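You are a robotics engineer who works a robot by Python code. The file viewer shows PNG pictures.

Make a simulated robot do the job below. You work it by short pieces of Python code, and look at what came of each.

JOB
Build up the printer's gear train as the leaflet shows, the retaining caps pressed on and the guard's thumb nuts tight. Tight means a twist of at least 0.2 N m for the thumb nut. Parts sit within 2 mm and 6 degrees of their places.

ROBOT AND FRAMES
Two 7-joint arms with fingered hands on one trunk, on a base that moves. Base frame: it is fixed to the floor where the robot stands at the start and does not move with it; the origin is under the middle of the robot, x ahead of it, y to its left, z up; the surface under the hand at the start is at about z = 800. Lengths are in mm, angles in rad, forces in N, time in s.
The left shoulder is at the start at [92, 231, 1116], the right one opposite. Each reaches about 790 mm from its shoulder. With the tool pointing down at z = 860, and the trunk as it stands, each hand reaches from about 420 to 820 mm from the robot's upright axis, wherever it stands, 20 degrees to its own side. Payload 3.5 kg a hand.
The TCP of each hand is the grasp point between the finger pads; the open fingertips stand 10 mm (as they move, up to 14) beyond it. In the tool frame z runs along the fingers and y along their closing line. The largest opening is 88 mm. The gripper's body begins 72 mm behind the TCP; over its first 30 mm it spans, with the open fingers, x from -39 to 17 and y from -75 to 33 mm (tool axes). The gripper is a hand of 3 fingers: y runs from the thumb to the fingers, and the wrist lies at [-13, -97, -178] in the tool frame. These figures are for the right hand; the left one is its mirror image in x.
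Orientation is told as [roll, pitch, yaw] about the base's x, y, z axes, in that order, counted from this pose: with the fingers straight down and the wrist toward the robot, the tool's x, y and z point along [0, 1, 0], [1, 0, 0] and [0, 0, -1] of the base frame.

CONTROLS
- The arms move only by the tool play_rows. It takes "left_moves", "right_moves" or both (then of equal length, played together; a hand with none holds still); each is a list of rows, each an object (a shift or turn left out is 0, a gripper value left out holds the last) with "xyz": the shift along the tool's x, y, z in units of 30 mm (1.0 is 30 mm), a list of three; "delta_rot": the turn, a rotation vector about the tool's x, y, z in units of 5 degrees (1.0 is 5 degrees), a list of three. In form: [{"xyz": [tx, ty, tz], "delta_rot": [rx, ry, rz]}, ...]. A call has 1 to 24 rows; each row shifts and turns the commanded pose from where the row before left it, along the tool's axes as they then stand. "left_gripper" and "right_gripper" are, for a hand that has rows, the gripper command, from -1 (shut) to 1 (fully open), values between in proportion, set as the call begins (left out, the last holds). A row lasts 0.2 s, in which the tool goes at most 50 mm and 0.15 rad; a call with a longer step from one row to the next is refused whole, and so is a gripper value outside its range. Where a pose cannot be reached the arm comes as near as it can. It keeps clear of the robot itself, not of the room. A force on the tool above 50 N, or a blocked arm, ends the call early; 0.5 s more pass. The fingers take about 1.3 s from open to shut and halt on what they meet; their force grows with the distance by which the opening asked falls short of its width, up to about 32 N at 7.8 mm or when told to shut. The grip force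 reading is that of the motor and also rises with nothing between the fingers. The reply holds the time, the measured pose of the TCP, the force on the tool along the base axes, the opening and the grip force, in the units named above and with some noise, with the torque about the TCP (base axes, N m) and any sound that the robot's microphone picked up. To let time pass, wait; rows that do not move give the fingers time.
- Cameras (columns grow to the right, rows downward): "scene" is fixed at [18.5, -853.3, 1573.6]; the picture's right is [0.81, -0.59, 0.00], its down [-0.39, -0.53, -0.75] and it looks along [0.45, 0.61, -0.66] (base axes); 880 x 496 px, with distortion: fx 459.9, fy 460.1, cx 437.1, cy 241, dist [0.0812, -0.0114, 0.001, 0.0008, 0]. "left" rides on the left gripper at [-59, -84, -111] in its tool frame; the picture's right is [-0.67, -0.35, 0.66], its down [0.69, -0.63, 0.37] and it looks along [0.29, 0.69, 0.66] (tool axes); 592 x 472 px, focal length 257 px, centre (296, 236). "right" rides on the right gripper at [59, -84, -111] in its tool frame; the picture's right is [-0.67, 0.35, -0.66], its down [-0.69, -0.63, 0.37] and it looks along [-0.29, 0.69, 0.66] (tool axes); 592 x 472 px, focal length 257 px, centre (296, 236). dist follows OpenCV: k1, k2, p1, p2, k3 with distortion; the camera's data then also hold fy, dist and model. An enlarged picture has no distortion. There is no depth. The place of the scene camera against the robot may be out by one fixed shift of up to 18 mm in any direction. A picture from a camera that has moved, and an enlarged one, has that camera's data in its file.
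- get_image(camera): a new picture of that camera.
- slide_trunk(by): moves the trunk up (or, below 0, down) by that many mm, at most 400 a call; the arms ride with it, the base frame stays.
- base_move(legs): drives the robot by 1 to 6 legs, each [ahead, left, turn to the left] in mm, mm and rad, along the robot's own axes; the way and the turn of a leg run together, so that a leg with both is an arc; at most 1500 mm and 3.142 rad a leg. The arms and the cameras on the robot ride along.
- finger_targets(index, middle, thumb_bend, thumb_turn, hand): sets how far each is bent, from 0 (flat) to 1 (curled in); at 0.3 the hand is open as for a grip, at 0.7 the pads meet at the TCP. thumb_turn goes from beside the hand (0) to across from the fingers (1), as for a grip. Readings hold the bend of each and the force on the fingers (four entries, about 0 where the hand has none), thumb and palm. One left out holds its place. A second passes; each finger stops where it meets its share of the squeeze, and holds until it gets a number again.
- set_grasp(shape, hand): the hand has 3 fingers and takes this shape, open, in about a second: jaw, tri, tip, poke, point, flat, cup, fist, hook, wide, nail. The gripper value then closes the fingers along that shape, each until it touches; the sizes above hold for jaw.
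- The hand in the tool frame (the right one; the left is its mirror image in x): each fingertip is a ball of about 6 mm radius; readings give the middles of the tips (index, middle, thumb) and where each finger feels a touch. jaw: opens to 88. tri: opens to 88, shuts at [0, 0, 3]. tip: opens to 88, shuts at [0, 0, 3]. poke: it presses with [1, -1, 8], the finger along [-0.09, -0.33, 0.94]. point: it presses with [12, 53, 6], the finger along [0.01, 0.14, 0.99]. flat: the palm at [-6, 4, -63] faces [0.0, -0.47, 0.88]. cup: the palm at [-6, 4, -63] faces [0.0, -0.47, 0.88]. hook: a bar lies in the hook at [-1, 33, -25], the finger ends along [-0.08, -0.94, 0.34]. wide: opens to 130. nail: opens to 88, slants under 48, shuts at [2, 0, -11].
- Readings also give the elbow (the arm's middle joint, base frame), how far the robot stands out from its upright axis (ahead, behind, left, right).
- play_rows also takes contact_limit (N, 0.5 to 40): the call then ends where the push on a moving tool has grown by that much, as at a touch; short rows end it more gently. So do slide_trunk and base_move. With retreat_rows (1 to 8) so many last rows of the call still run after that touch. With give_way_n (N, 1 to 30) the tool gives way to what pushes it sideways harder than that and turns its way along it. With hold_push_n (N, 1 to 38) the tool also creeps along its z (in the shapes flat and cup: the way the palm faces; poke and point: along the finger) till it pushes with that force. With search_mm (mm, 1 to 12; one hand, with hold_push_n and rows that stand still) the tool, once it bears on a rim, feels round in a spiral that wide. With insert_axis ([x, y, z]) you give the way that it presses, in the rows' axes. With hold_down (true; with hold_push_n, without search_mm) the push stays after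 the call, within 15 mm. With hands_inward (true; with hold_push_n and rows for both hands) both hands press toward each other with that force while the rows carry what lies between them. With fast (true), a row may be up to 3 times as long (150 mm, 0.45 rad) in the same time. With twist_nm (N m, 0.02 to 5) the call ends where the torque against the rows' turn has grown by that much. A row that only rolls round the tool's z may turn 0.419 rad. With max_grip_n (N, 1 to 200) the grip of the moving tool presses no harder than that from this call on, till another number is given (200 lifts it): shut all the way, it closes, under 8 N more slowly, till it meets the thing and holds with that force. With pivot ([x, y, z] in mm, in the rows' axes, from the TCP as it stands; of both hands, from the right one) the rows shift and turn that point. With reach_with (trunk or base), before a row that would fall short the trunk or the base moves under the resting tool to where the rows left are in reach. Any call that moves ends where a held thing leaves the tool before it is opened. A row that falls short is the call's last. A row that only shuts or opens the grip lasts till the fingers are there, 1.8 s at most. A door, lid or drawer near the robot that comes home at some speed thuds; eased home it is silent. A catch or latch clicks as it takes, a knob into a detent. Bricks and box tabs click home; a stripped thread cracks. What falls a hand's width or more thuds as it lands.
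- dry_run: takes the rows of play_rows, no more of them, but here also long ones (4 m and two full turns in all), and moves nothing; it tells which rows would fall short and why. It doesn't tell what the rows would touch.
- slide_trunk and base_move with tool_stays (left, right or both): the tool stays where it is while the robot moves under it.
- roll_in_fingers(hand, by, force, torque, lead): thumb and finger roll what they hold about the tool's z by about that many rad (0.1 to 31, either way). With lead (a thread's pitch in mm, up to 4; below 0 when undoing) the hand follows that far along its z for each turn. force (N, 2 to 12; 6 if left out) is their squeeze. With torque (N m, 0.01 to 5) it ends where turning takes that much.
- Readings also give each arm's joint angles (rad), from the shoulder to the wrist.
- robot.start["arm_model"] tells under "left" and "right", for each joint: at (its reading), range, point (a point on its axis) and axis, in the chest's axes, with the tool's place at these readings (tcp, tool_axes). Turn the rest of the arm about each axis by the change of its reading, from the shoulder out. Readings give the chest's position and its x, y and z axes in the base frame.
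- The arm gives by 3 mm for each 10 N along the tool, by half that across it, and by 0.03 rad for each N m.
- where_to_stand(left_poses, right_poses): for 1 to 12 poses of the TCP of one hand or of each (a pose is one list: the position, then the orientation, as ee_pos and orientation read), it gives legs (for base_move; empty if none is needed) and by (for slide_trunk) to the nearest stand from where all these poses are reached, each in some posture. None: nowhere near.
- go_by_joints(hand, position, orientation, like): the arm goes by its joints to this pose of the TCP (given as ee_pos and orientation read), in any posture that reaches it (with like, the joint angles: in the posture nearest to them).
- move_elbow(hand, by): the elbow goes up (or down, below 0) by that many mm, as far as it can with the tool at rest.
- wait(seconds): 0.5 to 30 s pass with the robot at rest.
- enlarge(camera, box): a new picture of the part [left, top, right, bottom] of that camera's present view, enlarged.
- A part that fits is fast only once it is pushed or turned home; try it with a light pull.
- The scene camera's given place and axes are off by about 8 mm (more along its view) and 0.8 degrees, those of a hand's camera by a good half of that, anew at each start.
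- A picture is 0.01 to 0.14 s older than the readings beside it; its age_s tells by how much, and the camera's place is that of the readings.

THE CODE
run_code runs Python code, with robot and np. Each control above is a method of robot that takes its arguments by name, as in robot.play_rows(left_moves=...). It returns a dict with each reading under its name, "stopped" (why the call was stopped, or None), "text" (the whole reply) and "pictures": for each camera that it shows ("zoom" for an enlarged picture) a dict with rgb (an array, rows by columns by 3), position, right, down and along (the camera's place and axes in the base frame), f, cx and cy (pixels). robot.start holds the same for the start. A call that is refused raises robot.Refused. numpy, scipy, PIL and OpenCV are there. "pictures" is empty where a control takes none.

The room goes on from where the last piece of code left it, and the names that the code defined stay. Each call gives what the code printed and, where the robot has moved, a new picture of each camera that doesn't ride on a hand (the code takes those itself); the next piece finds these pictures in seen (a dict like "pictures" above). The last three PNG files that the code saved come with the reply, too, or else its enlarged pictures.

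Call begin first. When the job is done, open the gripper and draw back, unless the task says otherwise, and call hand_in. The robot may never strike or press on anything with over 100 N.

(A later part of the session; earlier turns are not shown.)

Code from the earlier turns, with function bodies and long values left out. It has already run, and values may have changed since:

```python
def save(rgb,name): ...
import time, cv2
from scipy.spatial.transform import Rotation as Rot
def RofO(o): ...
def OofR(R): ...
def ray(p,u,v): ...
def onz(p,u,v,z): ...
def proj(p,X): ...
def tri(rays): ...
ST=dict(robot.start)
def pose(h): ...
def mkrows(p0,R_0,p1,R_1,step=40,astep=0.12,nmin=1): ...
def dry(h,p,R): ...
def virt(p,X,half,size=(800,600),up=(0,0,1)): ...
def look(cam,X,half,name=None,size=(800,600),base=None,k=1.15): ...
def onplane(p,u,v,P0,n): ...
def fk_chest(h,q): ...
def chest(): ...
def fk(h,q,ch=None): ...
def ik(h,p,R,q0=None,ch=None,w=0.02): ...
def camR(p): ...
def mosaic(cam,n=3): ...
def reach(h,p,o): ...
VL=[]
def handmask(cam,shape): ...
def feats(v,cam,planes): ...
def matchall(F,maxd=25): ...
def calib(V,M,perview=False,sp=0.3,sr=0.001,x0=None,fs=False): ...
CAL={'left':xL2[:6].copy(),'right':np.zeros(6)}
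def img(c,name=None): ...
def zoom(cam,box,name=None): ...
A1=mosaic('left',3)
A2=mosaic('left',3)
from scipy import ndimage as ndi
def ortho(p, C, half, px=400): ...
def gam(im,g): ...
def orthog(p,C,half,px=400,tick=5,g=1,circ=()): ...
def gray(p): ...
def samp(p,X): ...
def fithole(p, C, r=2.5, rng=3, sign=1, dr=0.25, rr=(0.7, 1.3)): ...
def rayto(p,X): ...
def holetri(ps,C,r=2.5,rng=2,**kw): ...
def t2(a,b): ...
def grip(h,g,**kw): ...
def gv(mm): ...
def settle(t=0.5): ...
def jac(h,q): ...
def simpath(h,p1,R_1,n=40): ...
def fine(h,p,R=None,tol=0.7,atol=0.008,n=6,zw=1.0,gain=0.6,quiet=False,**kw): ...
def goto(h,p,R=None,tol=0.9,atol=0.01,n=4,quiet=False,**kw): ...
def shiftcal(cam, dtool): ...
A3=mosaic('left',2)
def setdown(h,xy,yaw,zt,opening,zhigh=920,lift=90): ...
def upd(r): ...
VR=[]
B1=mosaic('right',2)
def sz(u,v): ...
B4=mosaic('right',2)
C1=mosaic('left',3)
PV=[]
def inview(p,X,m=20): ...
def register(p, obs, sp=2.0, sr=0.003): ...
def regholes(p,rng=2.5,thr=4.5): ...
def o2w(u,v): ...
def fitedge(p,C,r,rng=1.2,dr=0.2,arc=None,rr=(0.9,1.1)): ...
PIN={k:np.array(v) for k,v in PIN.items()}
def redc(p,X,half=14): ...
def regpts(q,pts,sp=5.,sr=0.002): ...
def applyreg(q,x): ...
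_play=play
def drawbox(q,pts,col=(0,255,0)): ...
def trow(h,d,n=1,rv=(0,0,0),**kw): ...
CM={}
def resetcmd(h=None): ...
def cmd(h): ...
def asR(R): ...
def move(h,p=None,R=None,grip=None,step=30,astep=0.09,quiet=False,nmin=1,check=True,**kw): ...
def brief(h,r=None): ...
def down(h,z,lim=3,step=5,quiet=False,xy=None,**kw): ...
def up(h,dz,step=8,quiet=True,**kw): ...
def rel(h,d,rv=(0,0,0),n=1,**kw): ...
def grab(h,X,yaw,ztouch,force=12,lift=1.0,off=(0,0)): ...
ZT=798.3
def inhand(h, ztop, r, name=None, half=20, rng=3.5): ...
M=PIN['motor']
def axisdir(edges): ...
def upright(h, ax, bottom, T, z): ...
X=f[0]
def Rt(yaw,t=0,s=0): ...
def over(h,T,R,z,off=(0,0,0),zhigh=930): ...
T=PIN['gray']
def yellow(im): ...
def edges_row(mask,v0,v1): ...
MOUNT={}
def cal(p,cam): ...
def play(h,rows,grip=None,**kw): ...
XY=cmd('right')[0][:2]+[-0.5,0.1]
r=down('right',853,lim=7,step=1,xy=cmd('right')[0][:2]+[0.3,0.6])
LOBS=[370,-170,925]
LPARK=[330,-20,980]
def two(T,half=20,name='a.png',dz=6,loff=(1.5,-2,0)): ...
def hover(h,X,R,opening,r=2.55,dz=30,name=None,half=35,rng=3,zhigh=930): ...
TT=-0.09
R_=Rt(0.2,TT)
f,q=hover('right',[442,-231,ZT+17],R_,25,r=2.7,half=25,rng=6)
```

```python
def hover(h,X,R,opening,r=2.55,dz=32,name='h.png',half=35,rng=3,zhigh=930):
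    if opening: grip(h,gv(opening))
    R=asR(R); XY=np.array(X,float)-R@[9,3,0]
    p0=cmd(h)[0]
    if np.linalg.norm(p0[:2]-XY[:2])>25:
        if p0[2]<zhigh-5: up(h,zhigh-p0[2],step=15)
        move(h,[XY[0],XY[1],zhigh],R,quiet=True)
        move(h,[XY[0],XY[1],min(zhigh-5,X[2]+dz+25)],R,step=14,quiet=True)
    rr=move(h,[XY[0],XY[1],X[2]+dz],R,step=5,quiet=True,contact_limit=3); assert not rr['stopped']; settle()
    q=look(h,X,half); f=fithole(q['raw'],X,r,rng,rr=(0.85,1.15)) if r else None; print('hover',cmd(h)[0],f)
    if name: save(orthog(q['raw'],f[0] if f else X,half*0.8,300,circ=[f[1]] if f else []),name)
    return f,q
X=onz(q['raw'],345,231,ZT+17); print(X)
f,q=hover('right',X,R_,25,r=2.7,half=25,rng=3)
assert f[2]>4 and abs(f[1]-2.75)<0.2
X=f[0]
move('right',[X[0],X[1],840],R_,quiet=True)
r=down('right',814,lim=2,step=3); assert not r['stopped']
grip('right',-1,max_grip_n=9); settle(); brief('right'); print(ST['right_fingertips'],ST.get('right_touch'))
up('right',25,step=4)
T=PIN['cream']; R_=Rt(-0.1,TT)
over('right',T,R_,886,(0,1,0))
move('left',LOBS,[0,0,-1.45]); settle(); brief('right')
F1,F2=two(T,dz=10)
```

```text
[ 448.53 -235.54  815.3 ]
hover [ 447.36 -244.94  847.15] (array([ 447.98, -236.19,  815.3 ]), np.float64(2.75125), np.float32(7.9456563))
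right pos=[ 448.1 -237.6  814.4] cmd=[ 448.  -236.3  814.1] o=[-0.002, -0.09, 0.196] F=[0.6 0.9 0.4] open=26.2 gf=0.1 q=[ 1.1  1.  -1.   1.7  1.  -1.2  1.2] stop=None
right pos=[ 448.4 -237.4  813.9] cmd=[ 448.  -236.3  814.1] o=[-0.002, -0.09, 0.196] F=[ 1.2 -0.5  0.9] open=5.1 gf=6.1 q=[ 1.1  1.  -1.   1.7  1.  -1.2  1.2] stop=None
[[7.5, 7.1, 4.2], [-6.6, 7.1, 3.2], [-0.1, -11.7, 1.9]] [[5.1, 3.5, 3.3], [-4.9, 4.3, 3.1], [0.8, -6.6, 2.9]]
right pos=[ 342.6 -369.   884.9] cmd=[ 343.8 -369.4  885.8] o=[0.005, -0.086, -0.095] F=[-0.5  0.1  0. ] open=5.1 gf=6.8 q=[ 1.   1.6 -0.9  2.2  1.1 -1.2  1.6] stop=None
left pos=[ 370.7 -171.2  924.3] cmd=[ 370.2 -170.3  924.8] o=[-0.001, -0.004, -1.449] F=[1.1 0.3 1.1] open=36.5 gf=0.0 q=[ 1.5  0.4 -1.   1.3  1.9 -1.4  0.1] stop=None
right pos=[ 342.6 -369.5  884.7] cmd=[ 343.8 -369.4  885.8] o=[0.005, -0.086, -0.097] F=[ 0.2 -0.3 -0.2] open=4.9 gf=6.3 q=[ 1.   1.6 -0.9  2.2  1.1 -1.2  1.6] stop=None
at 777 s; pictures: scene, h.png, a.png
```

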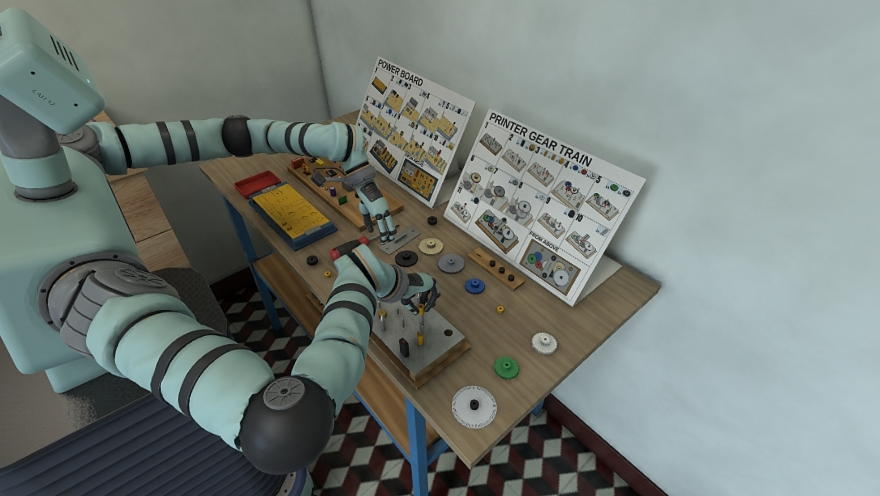

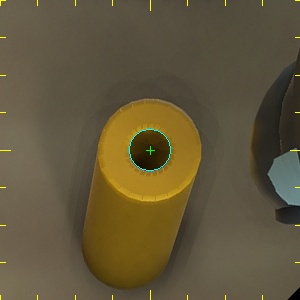

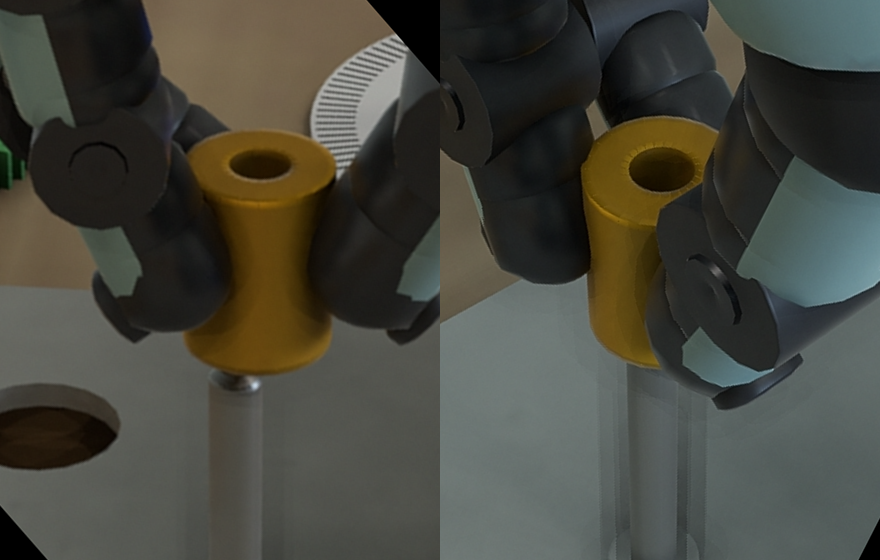

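```python
def offs(F1,F2,d1,d2,half=20):
    # d: part minus pin, in pixels to the right, in each view
    s=220/half; A=np.array([F1['right'][:2],F2['right'][:2]]); o=np.linalg.solve(A,[d1/s,d2/s]); print('offset',o); return o
def slide(XY,ztip,zseat,zstop=None):
    move('right',[*XY,max(ztip+3,cmd('right')[0][2]-2)],quiet=True)
    r=down('right',ztip-6,lim=4,step=1,xy=XY)
    if r['stopped']: return False
    if ztip-6>zseat+6:
        r=down('right',zseat+4,lim=6,step=2.5,xy=XY)
        if r['stopped']: return True
    if zstop is None: r=down('right',zseat-4,lim=4,step=1,xy=XY)
    return True
o=offs(F1,F2,22,10); XY=cmd('right')[0][:2]-o
ok=slide(XY,880,843.5)
F1,F2=two(T,half=28,dz=-20)
```

```text
offset [-2.1   0.35]
right pos=[ 345.3 -369.5  874.2] cmd=[ 345.9 -369.7  874. ] o=[0.007, -0.087, -0.096] F=[-1.2  1.1  0. ] open=4.8 gf=6.2 q=[ 1.   1.6 -1.   2.2  1.1 -1.2  1.6] stop=None
right pos=[ 346.  -369.9  846.7] cmd=[ 345.9 -369.7  847.4] o=[0.006, -0.086, -0.099] F=[-1.2  1.  -0.2] open=4.8 gf=6.2 q=[ 0.9  1.5 -1.   2.2  1.  -1.2  1.6] stop=None
right pos=[ 345.5 -368.9  844.4] cmd=[ 345.9 -369.7  844.4] o=[0.006, -0.086, -0.097] F=[-0.3  2.3  1.3] open=4.2 gf=8.9 q=[ 0.9  1.5 -1.   2.2  1.  -1.2  1.6] stop=stopped in row 7 (right hand): the force on the tool changed by as much as
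at 784 s; pictures: scene, a.png
```

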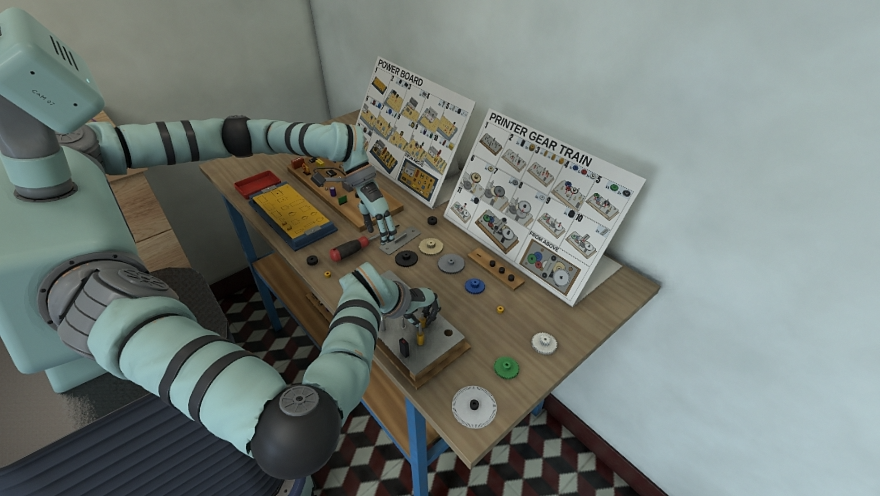

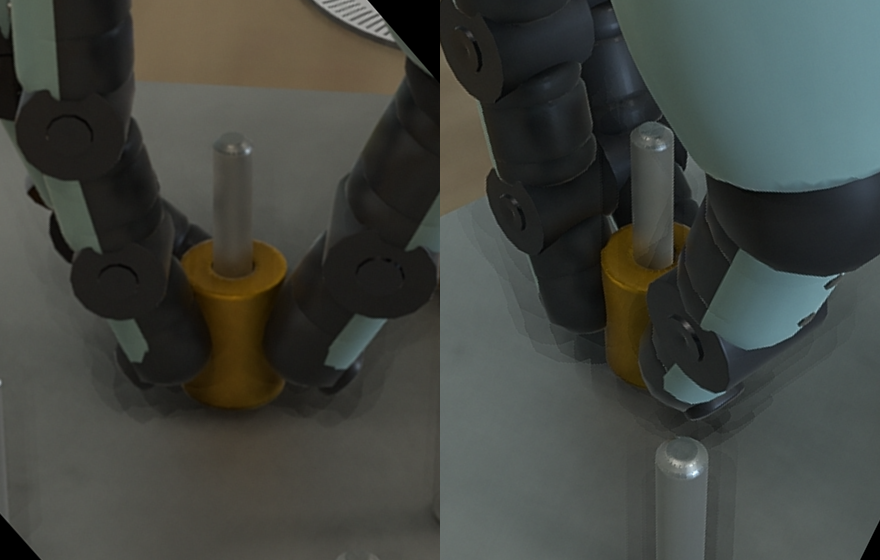

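```python
def release(op,dz=45):
    grip('right',gv(op)); settle(); r=up('right',dz,step=4,contact_limit=6); assert not r['stopped'],r['stopped']
def grab(h,X,R,ztouch,force=12,lift=1.0):
    XY=np.array(X[:2])
    r=move(h,[XY[0],XY[1],cmd(h)[0][2]-3],R,quiet=True,step=6)
    r=down(h,ztouch+5,step=3,quiet=True,xy=XY); assert not r['stopped'],r['stopped']
    r=down(h,ztouch-6,lim=2,step=0.8,xy=XY,quiet=True); zt=cmd(h)[0][2]; print('touch',zt,ST.get(h+'_touch'))
    assert r['stopped'] and abs(zt-ztouch)<4,'touch height unexpected'
    if lift: rel(h,(0,0,lift))
    grip(h,-1,max_grip_n=force); settle(); brief(h); print(ST[h+'_fingertips'],ST.get(h+'_touch'))
release(19)
R_=Rt(0.0,TT)
f,q=hover('right',[514,-420,ZT+8],R_,24,r=2.7,half=25,rng=5)
assert f[2]>4 and abs(f[1]-2.75)<0.2
grab('right',f[0],R_,810.5,force=7,lift=0)
up('right',25,step=4)
T=PIN['black']; R_=Rt(0.35,TT)
over('right',T,R_,875,(0,0,0))
F1,F2=two(T,dz=8)
```

```text
hover [ 511.   -428.98  838.43] (array([ 515.4, -419.8,  806.3]), np.float64(2.75125), np.float32(7.2012486))
touch 811.1108106198749 [None, None, [2.6, -21.5, 10.2]]
right pos=[ 514.5 -420.4  811. ] cmd=[ 515.3 -419.9  811.1] o=[-0.001, -0.089, -0.003] F=[ 0.2 -0.2 -0.6] open=5.4 gf=4.8 q=[ 1.1  1.1 -1.   1.3  1.2 -0.9  0.8] stop=None
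[[7.6, 6.9, 4.3], [-7.2, 9.0, 2.9], [-0.8, -9.2, 1.7]] [[5.0, 4.1, 3.8], [-4.8, 5.5, 3.4], [-0.9, -4.7, 3.8]]
right pos=[ 311.  -349.2  877.8] cmd=[ 311.2 -349.2  875.5] o=[0.009, -0.092, 0.344] F=[-0.1  0.1  0.3] open=4.1 gf=7.6 q=[ 0.8  1.7 -0.8  2.3  1.2 -0.8  1. ] stop=None
at 813 s; pictures: scene, h.png, a.png
```

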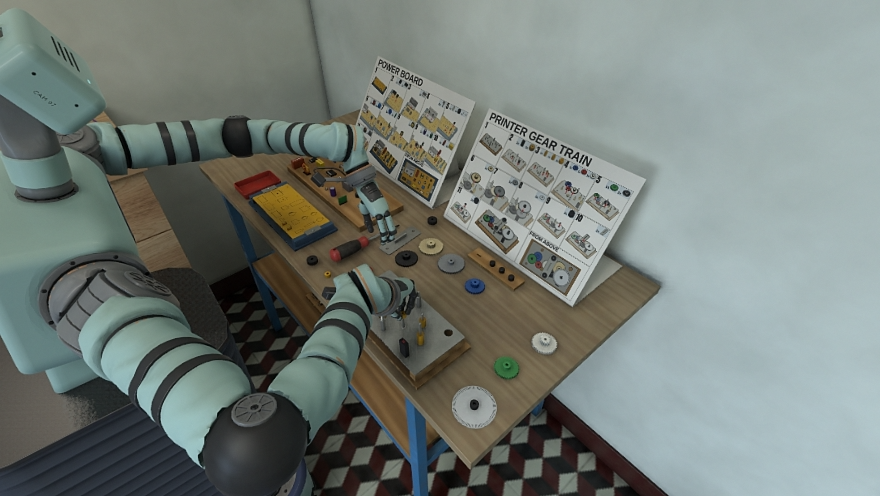

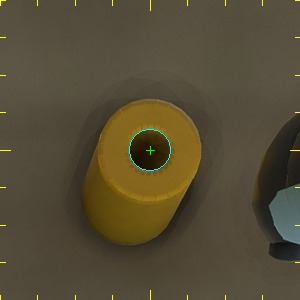

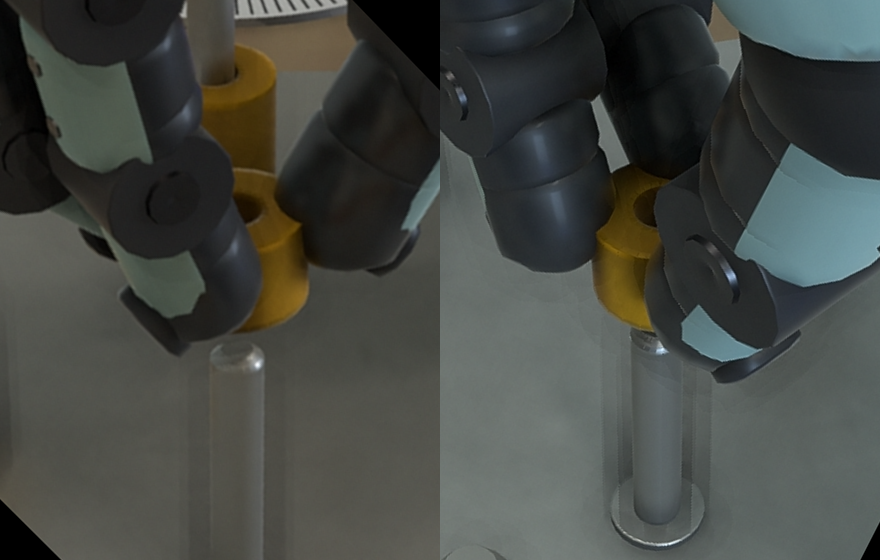

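```python
o=offs(F1,F2,-2,10); XY=cmd('right')[0][:2]-o
ok=slide(XY,868.3,841); assert ok and cmd('right')[0][2]<846
release(18); up('right',30,step=10)
look('left',np.array([325,-370,845]),55,'b.png',size=(640,480))
move('left',[380,90,1000],[0,0,-0.9])
R_=Rt(0.6,TT)
f,q=hover('right',[271,-101,ZT+8],R_,24,r=2.7,half=25,rng=7)
```

```text
offset [ 0.24 -0.96]
right pos=[ 310.1 -348.2  863.4] cmd=[ 310.9 -348.2  862.3] o=[0.009, -0.092, 0.344] F=[ 1.5 -0.3  0.4] open=3.7 gf=5.3 q=[ 0.8  1.7 -0.9  2.2  1.1 -0.8  1. ] stop=None
right pos=[ 311.7 -347.3  846.6] cmd=[ 311.  -348.2  845.3] o=[0.009, -0.092, 0.344] F=[ 1.1 -0.6  0.1] open=4.5 gf=7.4 q=[ 0.8  1.6 -0.9  2.2  1.1 -0.7  1.1] stop=None
right pos=[ 310.7 -349.   841.7] cmd=[ 311.  -348.2  841.7] o=[0.005, -0.09, 0.343] F=[ 1.8 -0.8  1.2] open=4.8 gf=7.3 q=[ 0.8  1.6 -0.9  2.2  1.  -0.7  1.1] stop=stopped in row 7 (right hand): the force on the tool changed by as much as 
left pos=[381.7  89.6 997.1] cmd=[380.3  89.9 998.8] o=[-0.004, -0.006, -0.903] F=[ 0.1 -0.4 -0.9] open=36.5 gf=0.0 q=[ 1.4  1.1 -0.8  1.8  1.9 -1.4  0.5] stop=None
hover [ 273.54 -110.26  838.15] (array([269. , -96.8, 806.3]), np.float64(2.80125), np.float32(6.899816))
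at 837 s; pictures: scene, b.png, h.png
```

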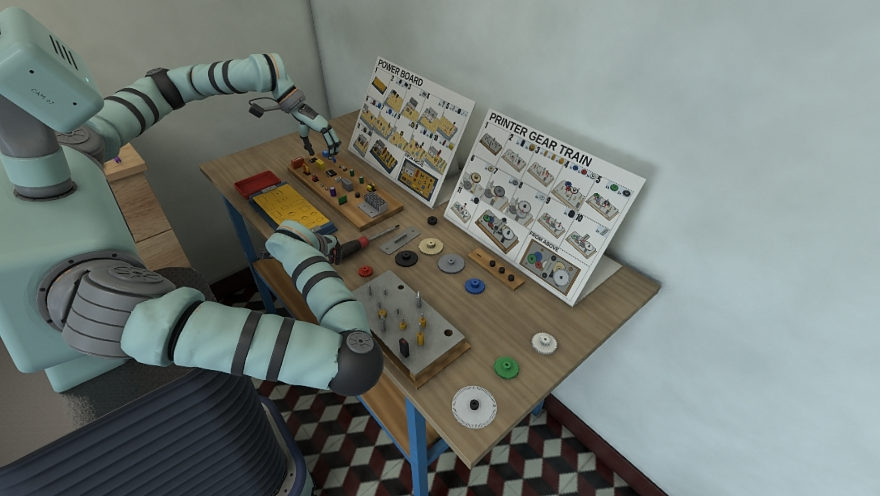

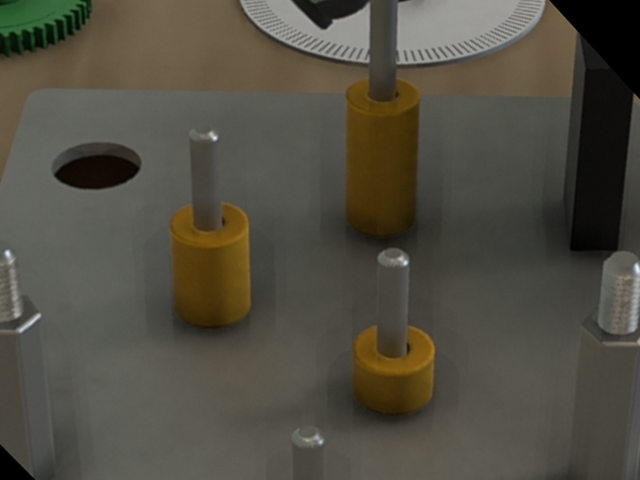

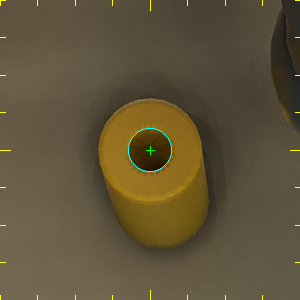

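```python
print(ST['right_elbow'])
X=f[0]
up('right',50,step=10)
r=upd(robot.move_elbow(hand='right',by=80)); print(ST['right_elbow'])
R_=Rt(-0.1,TT)
move('right',[X[0]-3,X[1]-9,885],R_)
f,q=hover('right',X,R_,24,r=2.7,half=25,rng=4)
assert f[2]>4 and abs(f[1]-2.75)<0.2
grab('right',f[0],R_,810.5,force=7,lift=0)
up('right',25,step=4)
T=PIN['green']; R_=Rt(0.0,TT)
over('right',T,R_,876,(0,0,0))
LOBS2=[365,-75,925]
move('left',LOBS2,[0,0,-1.45]); settle(); print(ST['right_elbow'])
F1,F2=two(T,dz=8)
```

```text
[148.1, -470.6, 997.7]
[175.2, -466.7, 1120.5]
right pos=[ 266.  -106.8  884.2] cmd=[ 266.  -105.8  885. ] o=[0.001, -0.091, -0.097] F=[-0.2  0.   0.7] open=21.4 gf=0.0 q=[ 1.7  0.8 -1.6  2.3  1.5 -2.1  2.8] stop=None
hover [ 265.23 -105.49  838.25] (array([268. , -98.2, 806.3]), np.float64(2.75125), np.float32(6.7516594))
touch 812.696367576303 [None, None, [3.4, -22.4, 9.6]]
right pos=[268.6 -98.8 812.3] cmd=[268.  -98.2 812.7] o=[0.001, -0.091, -0.097] F=[ 0.4  0.1 -0.1] open=3.6 gf=5.1 q=[ 1.6  0.7 -1.7  2.2  1.3 -2.   2.8] stop=None
[[7.3, 4.4, 2.5], [-7.9, 8.7, 3.9], [1.3, -9.8, 3.7]] [[3.8, 4.0, 3.0], [-6.1, 6.3, 3.1], [-0.7, -6.0, 2.6]]
right pos=[ 302.6 -233.9  874.8] cmd=[ 302.7 -233.8  875.8] o=[-0.002, -0.092, -0.002] F=[ 0.   0.  -0.4] open=4.3 gf=6.0 q=[ 1.4  1.3 -1.4  2.4  1.1 -1.6  2.1] stop=None
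left pos=[365.5 -76.8 923.7] cmd=[365.1 -75.3 924.6] o=[-0.002, -0.007, -1.456] F=[-0.7 -1.  -0.4] open=36.5 gf=0.1 q=[ 1.4  0.6 -0.9  1.6  1.9 -1.4  0. ] stop=None
[123.3, -520.7, 1117.9]
at 863 s; pictures: scene, h.png, a.png
```

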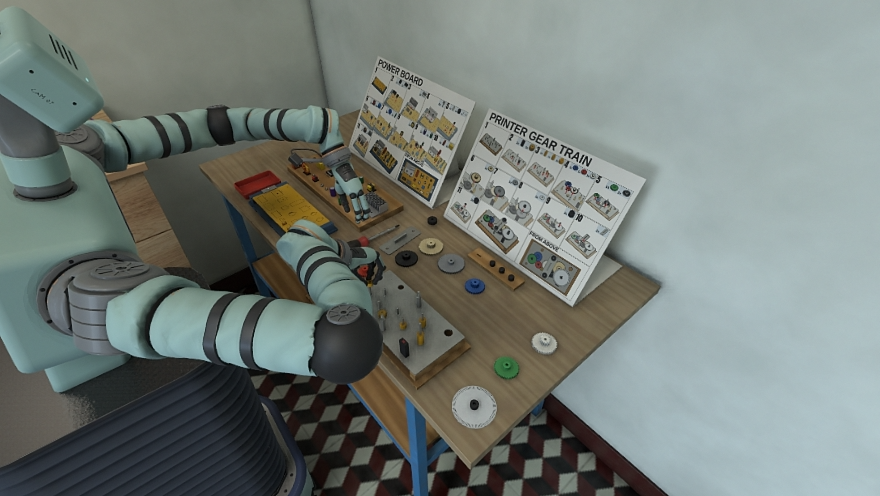

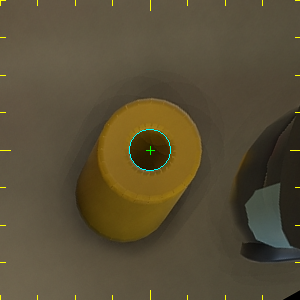

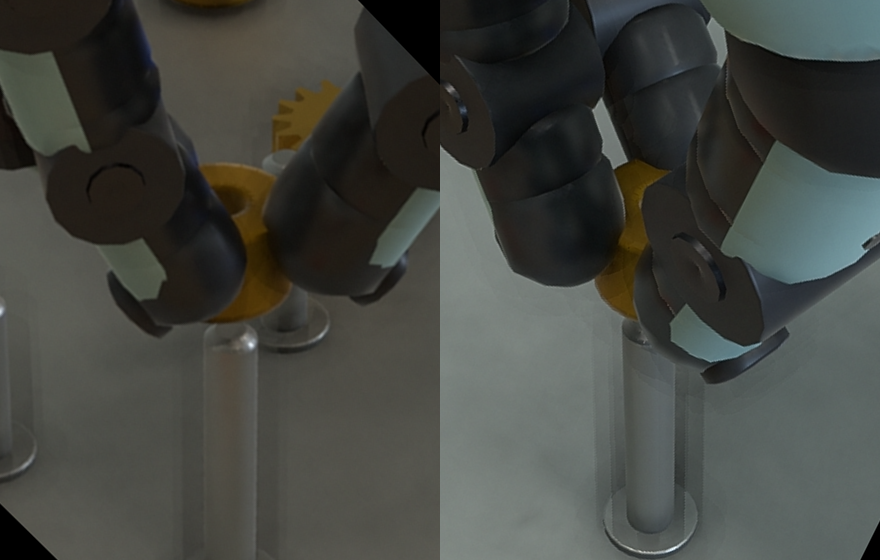

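```python
o=offs(F1,F2,-8,21); XY=cmd('right')[0][:2]-o
ok=slide(XY,870.5,842.5)
if ok and cmd('right')[0][2]<848:
    release(18); up('right',30,step=10); settle()
F1,F2=two(T,dz=-12,half=28)
```

```text
offset [ 0.87 -2.71]
right pos=[ 301.8 -230.9  871. ] cmd=[ 301.8 -231.1  871. ] o=[-0.002, -0.092, -0.002] F=[-0.8 -0.2  0.6] open=3.6 gf=7.2 q=[ 1.4  1.3 -1.4  2.4  1.1 -1.6  2.1] stop=stopped in row 7 (right hand): the force on the tool changed by as much as
at 867 s; pictures: scene, a.png
```

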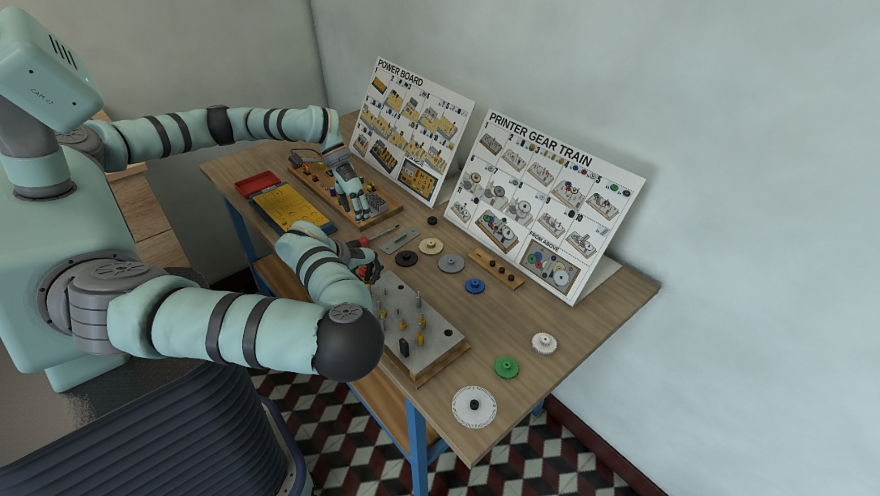

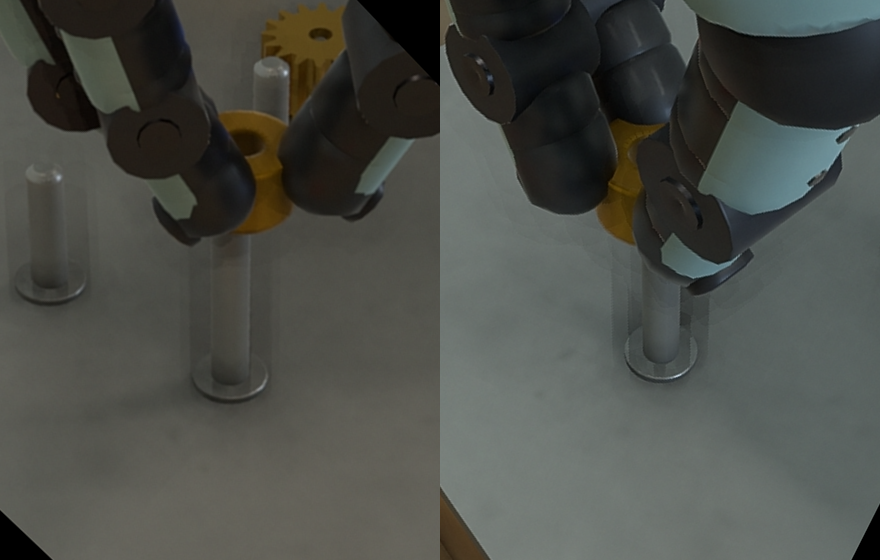

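```python
o=offs(F1,F2,10,-11,half=28); XY=cmd('right')[0][:2]-o*0.8
up('right',4); move('right',[*XY,875]); move('right',[*XY,873]); settle()
F1,F2=two(T,dz=6,half=14)
```

```text
offset [-1.41  2.48]
right pos=[ 304.1 -232.8  874.1] cmd=[ 302.9 -233.1  875. ] o=[-0.002, -0.091, -0.002] F=[ 0.2 -0.3 -0.1] open=4.0 gf=6.5 q=[ 1.4  1.3 -1.4  2.4  1.1 -1.6  2.1] stop=None
right pos=[ 303.3 -233.8  873. ] cmd=[ 302.9 -233.1  873. ] o=[-0.002, -0.091, -0.002] F=[ 0.4 -0.3 -1.1] open=4.3 gf=7.2 q=[ 1.4  1.3 -1.4  2.4  1.1 -1.6  2.1] stop=None
at 869 s; pictures: scene, a.png
```

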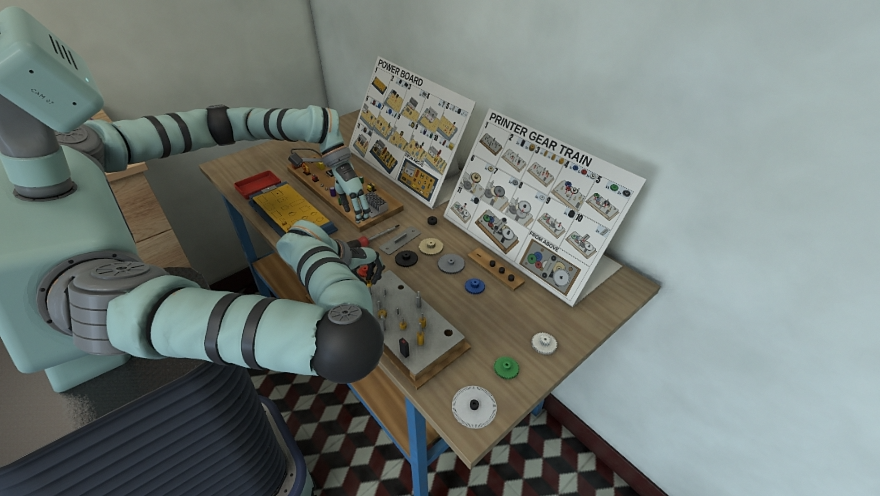

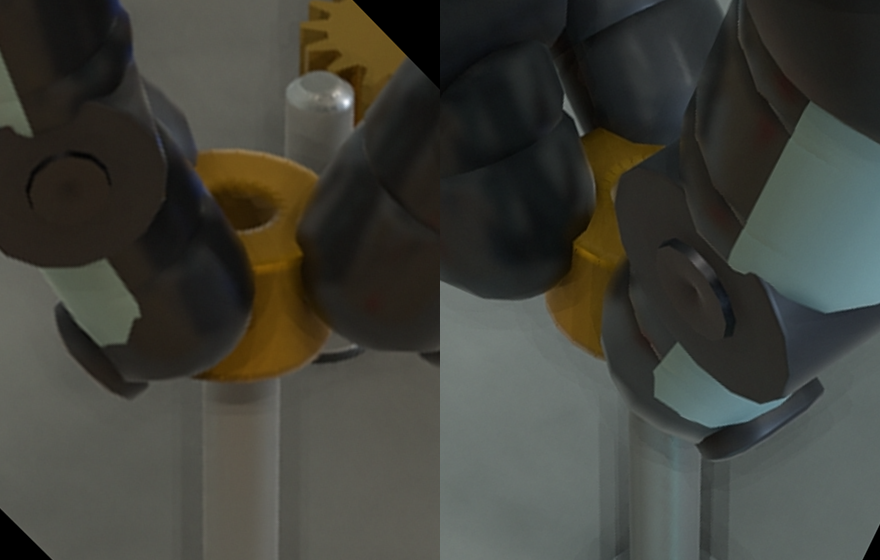

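```python
o=offs(F1,F2,-11,-12,half=14); XY=cmd('right')[0][:2]-o*0.8
ok=slide(XY,870.5,842.5)
if ok and cmd('right')[0][2]<848:
    release(18); up('right',30,step=10); settle()
F1,F2=two(T,dz=-12,half=28)
```

```text
offset [0.68 0.49]
right pos=[ 301.1 -234.5  865.7] cmd=[ 302.4 -233.5  864.5] o=[-0.002, -0.092, -0.002] F=[ 1.  -0.7  1.1] open=5.4 gf=7.4 q=[ 1.4  1.3 -1.4  2.4  1.1 -1.6  2.1] stop=None
right pos=[ 301.8 -233.9  845.6] cmd=[ 302.4 -233.5  846.4] o=[-0.002, -0.091, 0.0] F=[0.1 0.5 0.2] open=5.6 gf=6.7 q=[ 1.3  1.2 -1.4  2.4  1.  -1.6  2.1] stop=None
right pos=[ 301.8 -233.7  841.3] cmd=[ 302.4 -233.5  841.3] o=[-0.002, -0.091, -0.002] F=[-0.4 -0.3  1.3] open=4.6 gf=7.7 q=[ 1.3  1.2 -1.4  2.4  1.  -1.6  2.1] stop=stopped in row 8 (right hand): the force on the tool changed by as much as
at 882 s; pictures: scene, a.png
```

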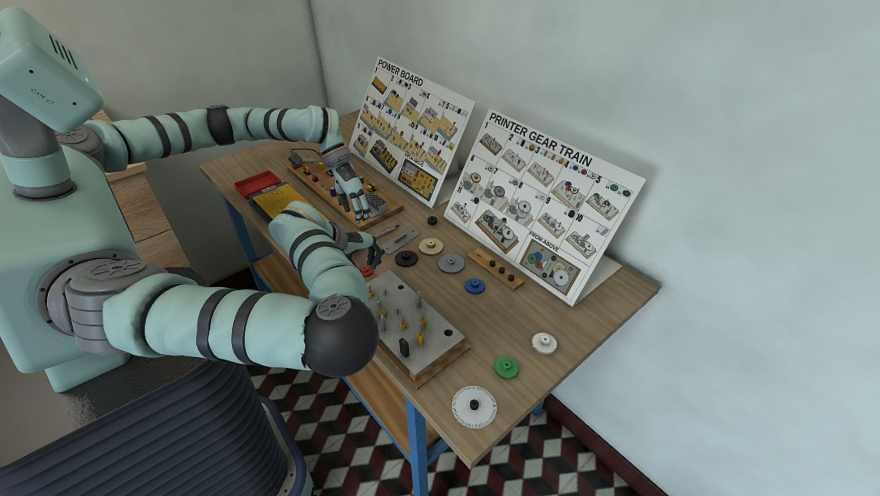

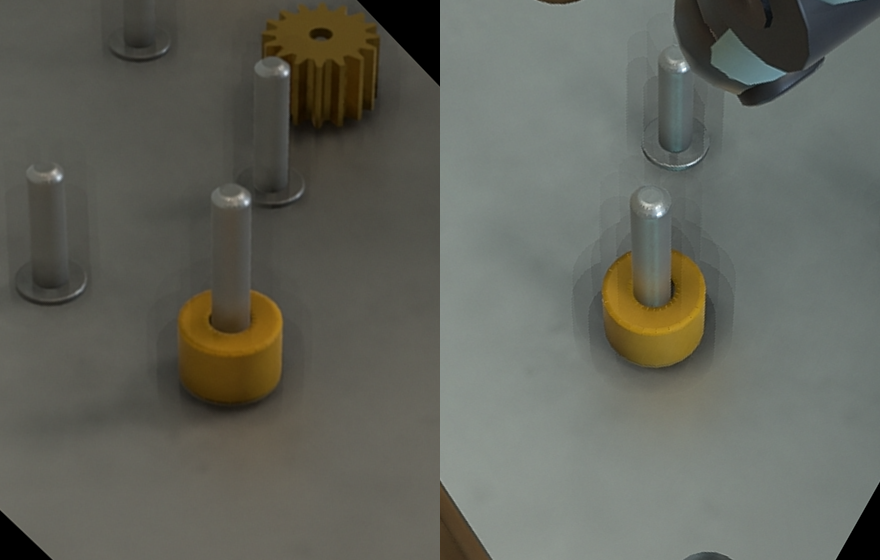

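```python
def teeth(p,C,N,rng=1.5,fix=False,thr=None,show=None,g=1):
    # top face at z=C[2]; returns centre, angle of one tooth, strength
    rp=N/2.; th=np.linspace(0,2*np.pi,N*16,endpoint=False); U=np.c_[np.cos(th),np.sin(th),0*th]
    rgb=np.asarray(p['rgb']).astype(np.float32)
    def col(X):
        uv=proj(p,X.reshape(-1,3))-0.5
        return np.stack([ndi.map_coordinates(rgb[...,k],[uv[:,1],uv[:,0]],order=1,mode='constant',cval=-300) for k in range(3)],-1).reshape(X.shape)
    C=np.array(C,float)
    ring=col(C+U*(rp-2.2)); med=np.median(ring,0)
    ok=np.linalg.norm(ring-med,axis=1)<0.25*np.linalg.norm(med)+6
    ok=ndi.minimum_filter1d(ok.astype(np.uint8),9,mode='wrap')>0
    w=ndi.gaussian_filter1d(ok.astype(float),12,mode='wrap')+1e-6
    loc=ndi.gaussian_filter1d(ring*ok[:,None],12,axis=0,mode='wrap')/w[:,None]
    t=thr or 0.06*np.linalg.norm(med)+2
    def F(c):
        X=c+U[None]*(rp+np.array([-0.7,-0.3,0.1,0.5]))[:,None,None]
        m=np.exp(-(np.linalg.norm(col(X)-loc,axis=-1)/t)**2).mean(0)
        m=m-ndi.uniform_filter1d(m,16,mode='wrap')
        return (m*ok*np.exp(1j*N*th)).sum()/ok.sum()
    best=C
    if not fix:
        for rg,st in((rng,0.3),(0.3,0.1)):
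            gg=np.arange(-rg,rg+1e-6,st); cs=[best+[a,b,0] for a in gg for b in gg]; best=cs[int(np.argmax([abs(F(c)) for c in cs]))]
    z=F(best); ph=np.angle(z)/N
    if show is not None:
        half=rp+5; px=420; im=gam(ortho(p,best,half,px),g); s=px/2/half
        for k in range(N):
            a=ph+2*np.pi*k/N; cv2.circle(im,(int((px/2-0.5-(rp+0.2)*np.sin(a)*s)*16),int((px/2-0.5-(rp+0.2)*np.cos(a)*s)*16)),20,(0,255,255),-1,cv2.LINE_AA,4)
        show.append(im)
    return best,ph,round(abs(z),3),round(ok.mean(),2)
move('left',[380,60,990],[0,0,-1.0])
move('right',[318,-292,915],Rt(0.2,TT)); settle()
sh=[]; ZPIN=838.6
q=look('right',[M[0],M[1],ZPIN],16); c_,r_,s_=fithole(q['raw'],[M[0],M[1],ZPIN],1.78,2); print(c_,r_,s_)
tp=teeth(q['raw'],c_,16,rng=0.3,show=sh); print(tp); PH={'pinion':tp[1]}
R_=Rt(0.3,TT)
f,q=hover('right',[345,-138,ZT+14],R_,26,r=2.65,half=28,rng=7,name=None)
tr=teeth(q['raw'],f[0]-[0,0,8],32,show=sh); print(tr)
save(np.hstack(sh),'a.png'); save(q['rgb'],'b.png')
```

```text
left pos=[381.5  61.5 988. ] cmd=[380.2  60.2 989.4] o=[-0.003, -0.011, -1.007] F=[-0.4  0.  -0.5] open=36.5 gf=0.1 q=[ 1.4  1.1 -0.9  1.8  2.  -1.4  0.4] stop=None
right pos=[ 317.8 -293.5  916.8] cmd=[ 318.  -292.1  915.3] o=[-0.002, -0.095, 0.202] F=[-0.1  0.3  0.1] open=18.0 gf=0.0 q=[ 1.4  1.6 -1.3  2.4  1.2 -1.1  1.5] stop=None
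[ 293.75 -300.25  838.6 ] 1.8135 7.2454267
(array([ 293.85, -300.25,  838.6 ]), np.float64(-0.0062880790534605244), np.float64(0.271), np.float64(1.0))
hover [ 344.8  -147.47  844.37] (array([ 343.  , -141.25,  812.3 ]), np.float64(2.7493749999999997), np.float32(6.015667))
(array([ 343.  , -141.35,  804.3 ]), np.float64(0.03703013745706922), np.float64(0.18), np.float64(0.96))
at 893 s; pictures: scene, a.png, b.png
```

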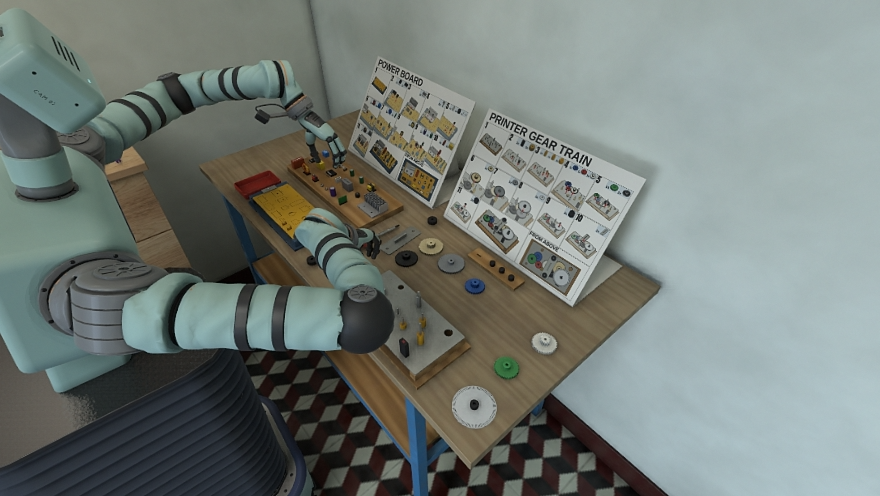

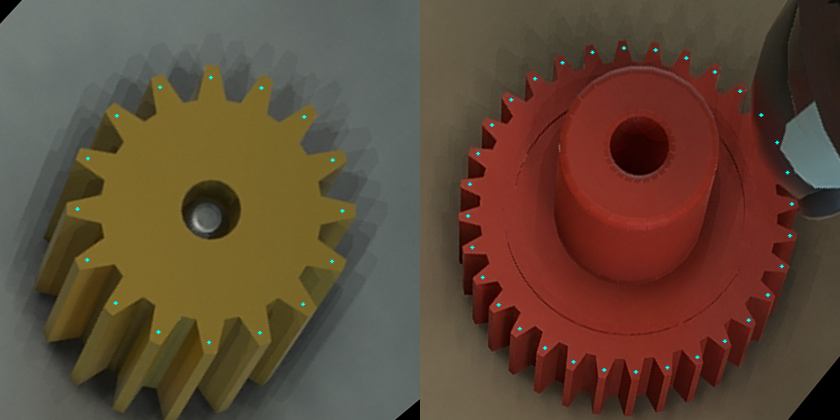

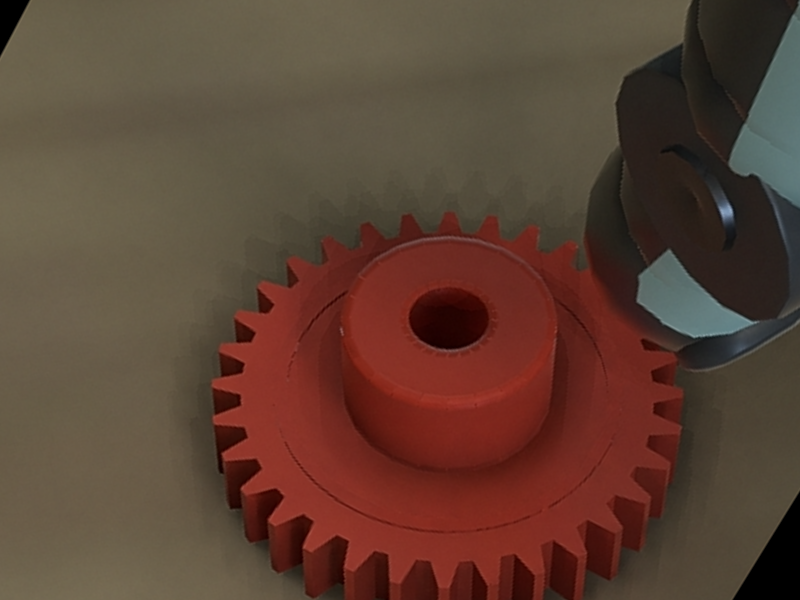

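```python
grip('right',gv(22))
grab('right',f[0],R_,817.5,force=10,lift=0)
ZG=cmd('right')[0][2]
up('right',20,step=4); settle()
def held(N,hface=6,htop=14,show=None,g=1,rng=2.4):
    p,R=cmd('right'); zf=p[2]+(ZT+hface-ZG); zt=p[2]+(ZT+htop-ZG)
    q=look('right',[p[0],p[1],zf],N/2+7)
    t=teeth(q['raw'],[p[0],p[1],zf],N,rng=rng,show=show,g=g)
    print('held: centre-tcp',t[0]-p,'phase',round(t[1],4),t[2:]); return t,q
sh=[]; t,q=held(32,show=sh); save(np.hstack([sh[0],cv2.resize(q['rgb'],(560,420))]),'a.png')
```

```text
touch 814.8032364584755 [None, None, [-1.3, -15.8, 7.7]]
right pos=[ 343.4 -140.9  815.2] cmd=[ 343.  -141.3  814.8] o=[0.001, -0.091, 0.296] F=[0.3 0.  1.1] open=6.8 gf=9.9 q=[ 1.3  1.  -1.4  2.1  0.9 -1.3  1.8] stop=None
[[8.2, 9.8, 3.8], [-6.3, 8.0, 2.8], [-0.9, -12.3, 2.2]] [[6.2, 6.9, 4.9], [-4.0, 5.4, 3.0], [-2.4, -13.2, 9.6]]
held: centre-tcp [ -1.3  -2.3 -10.5] phase 0.0598 (np.float64(0.108), np.float64(0.05))
at 902 s; pictures: scene, a.png
```

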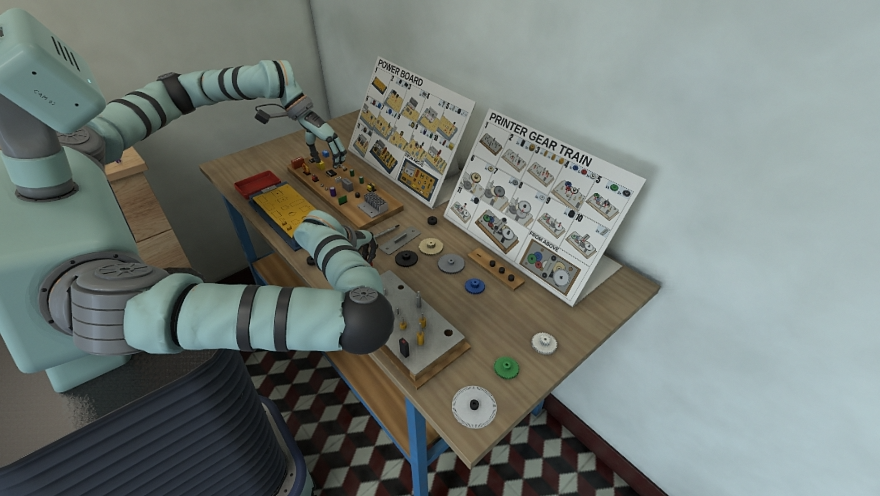

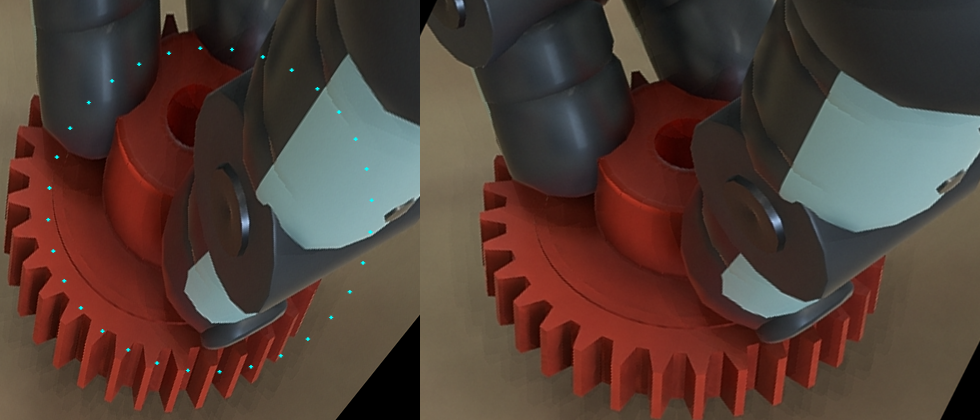

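```python
def teeth(p,C,N,rng=1.5,fix=False,thr=None,show=None,g=1,ref=None,sector=None,tolc=0.2):
    rp=N/2.; th=np.linspace(0,2*np.pi,N*16,endpoint=False); U=np.c_[np.cos(th),np.sin(th),0*th]
    rgb=np.asarray(p['rgb']).astype(np.float32)
    def col(X):
        uv=proj(p,X.reshape(-1,3))-0.5
        return np.stack([ndi.map_coordinates(rgb[...,k],[uv[:,1],uv[:,0]],order=1,mode='constant',cval=-300) for k in range(3)],-1).reshape(X.shape)
    C=np.array(C,float); d=np.array(p['position'])-C; az=np.arctan2(d[1],d[0])
    dang=lambda a:(th-a+np.pi)%(2*np.pi)-np.pi
    best=C
    for it,(rg,st) in enumerate(((rng,0.3),(0.4,0.1))):
        ring=col(best+U*(rp-(2.4 if it else 3.0))); med=np.median(ring[np.abs(dang(az-0.6 if ref is None else ref))<0.45],0)
        ok=np.linalg.norm(ring-med,axis=1)<tolc*np.linalg.norm(med)+3
        if sector is not None: ok&=np.abs(dang(sector[0]))<sector[1]
        ok=ndi.minimum_filter1d(ok.astype(np.uint8),9,mode='wrap')>0
        w=ndi.gaussian_filter1d(ok.astype(float),12,mode='wrap')+1e-6
        loc=ndi.gaussian_filter1d(ring*ok[:,None],12,axis=0,mode='wrap')/w[:,None]
        t=thr or 0.06*np.linalg.norm(med)+2
        def F(c):
            X=c+U[None]*(rp+np.array([-0.7,-0.3,0.1,0.5]))[:,None,None]
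            m=np.exp(-(np.linalg.norm(col(X)-loc,axis=-1)/t)**2).mean(0)
            m=m-ndi.uniform_filter1d(m,16,mode='wrap')
            return (m*ok*np.exp(1j*N*th)).sum()/max(ok.sum(),1)
        if not fix:
            gg=np.arange(-rg,rg+1e-6,st); cs=[best+[a,b,0] for a in gg for b in gg]; best=cs[int(np.argmax([abs(F(c)) for c in cs]))]
    z=F(best); ph=np.angle(z)/N
    if show is not None:
        half=rp+5; px=420; im=gam(ortho(p,best,half,px),g); s=px/2/half
        for k in range(N):
            a=ph+2*np.pi*k/N; cv2.circle(im,(int((px/2-0.5-(rp+0.2)*np.sin(a)*s)*16),int((px/2-0.5-(rp+0.2)*np.cos(a)*s)*16)),20,(0,255,255),-1,cv2.LINE_AA,4)
        cv2.drawMarker(im,(px//2,px//2),(0,255,0),cv2.MARKER_CROSS,8,1)
        show.append(im)
    return best,float(ph),round(float(abs(z)),3),round(float(ok.mean()),2)
def wantphase(C1,N1,ph1,C2,N2):
    # angle of a tooth of gear 2 that meshes with gear 1
    a=np.arctan2(C2[1]-C1[1],C2[0]-C1[0]); return a+np.pi+np.pi/N2-(ph1-a)*N1/N2
def wrap(a,N): P_=2*np.pi/N; return (a+P_/2)%P_-P_/2
def turn(h,da,pivot=None,n=2,**kw):
    p,R=cmd(h); dR=Rot.from_euler('z',da).as_matrix(); pv=p if pivot is None else np.array([pivot[0],pivot[1],p[2]])
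    return play(h,mkrows(p,R,pv+dR@(p-pv),dR@R,step=3,astep=0.03,nmin=n),**kw)
sh=[]; t,q=held(32,show=sh)
T=PIN['red']; want=wantphase(M,16,PH['pinion'],T,32); dyaw=wrap(want-t[1],32); print(want,dyaw)
off=R_.T@(t[0]-cmd('right')[0])
R_=Rt(0.3+dyaw,TT)
over('right',T,R_,ZG-ZT+T[2]+6,off)
move('left',[365,-110,925],[0,0,-1.45]); settle()
t,q=held(32,show=sh); print('phase error',wrap(want-t[1],32),'centre error',t[0][:2]-T[:2])
save(np.hstack(sh),'b.png')
F1,F2=two(T,dz=2,half=24)
```

```text
held: centre-tcp [ -1.7  -2.5 -10.5] phase 0.0248 (0.032, 0.2)
5.18165646522588 0.05176070108072495
right pos=[ 301.8 -275.9  871.5] cmd=[ 300.7 -274.4  870.7] o=[-0.003, -0.087, 0.351] F=[0.  0.1 0.4] open=5.9 gf=10.2 q=[ 1.2  1.6 -1.3  2.4  1.  -1.   1.4] stop=None
left pos=[ 366.  -108.7  927.4] cmd=[ 365.1 -109.8  925.6] o=[-0.004, -0.009, -1.453] F=[-0.5 -0.4  1.2] open=36.5 gf=0.1 q=[ 1.5  0.6 -1.   1.5  1.9 -1.4  0.1] stop=None
held: centre-tcp [ -0.4  -0.5 -10.5] phase -0.0747 (0.114, 0.22)
phase error -0.04511501541971408 centre error [1.27 1.95]
at 913 s; pictures: scene, b.png, a.png
```

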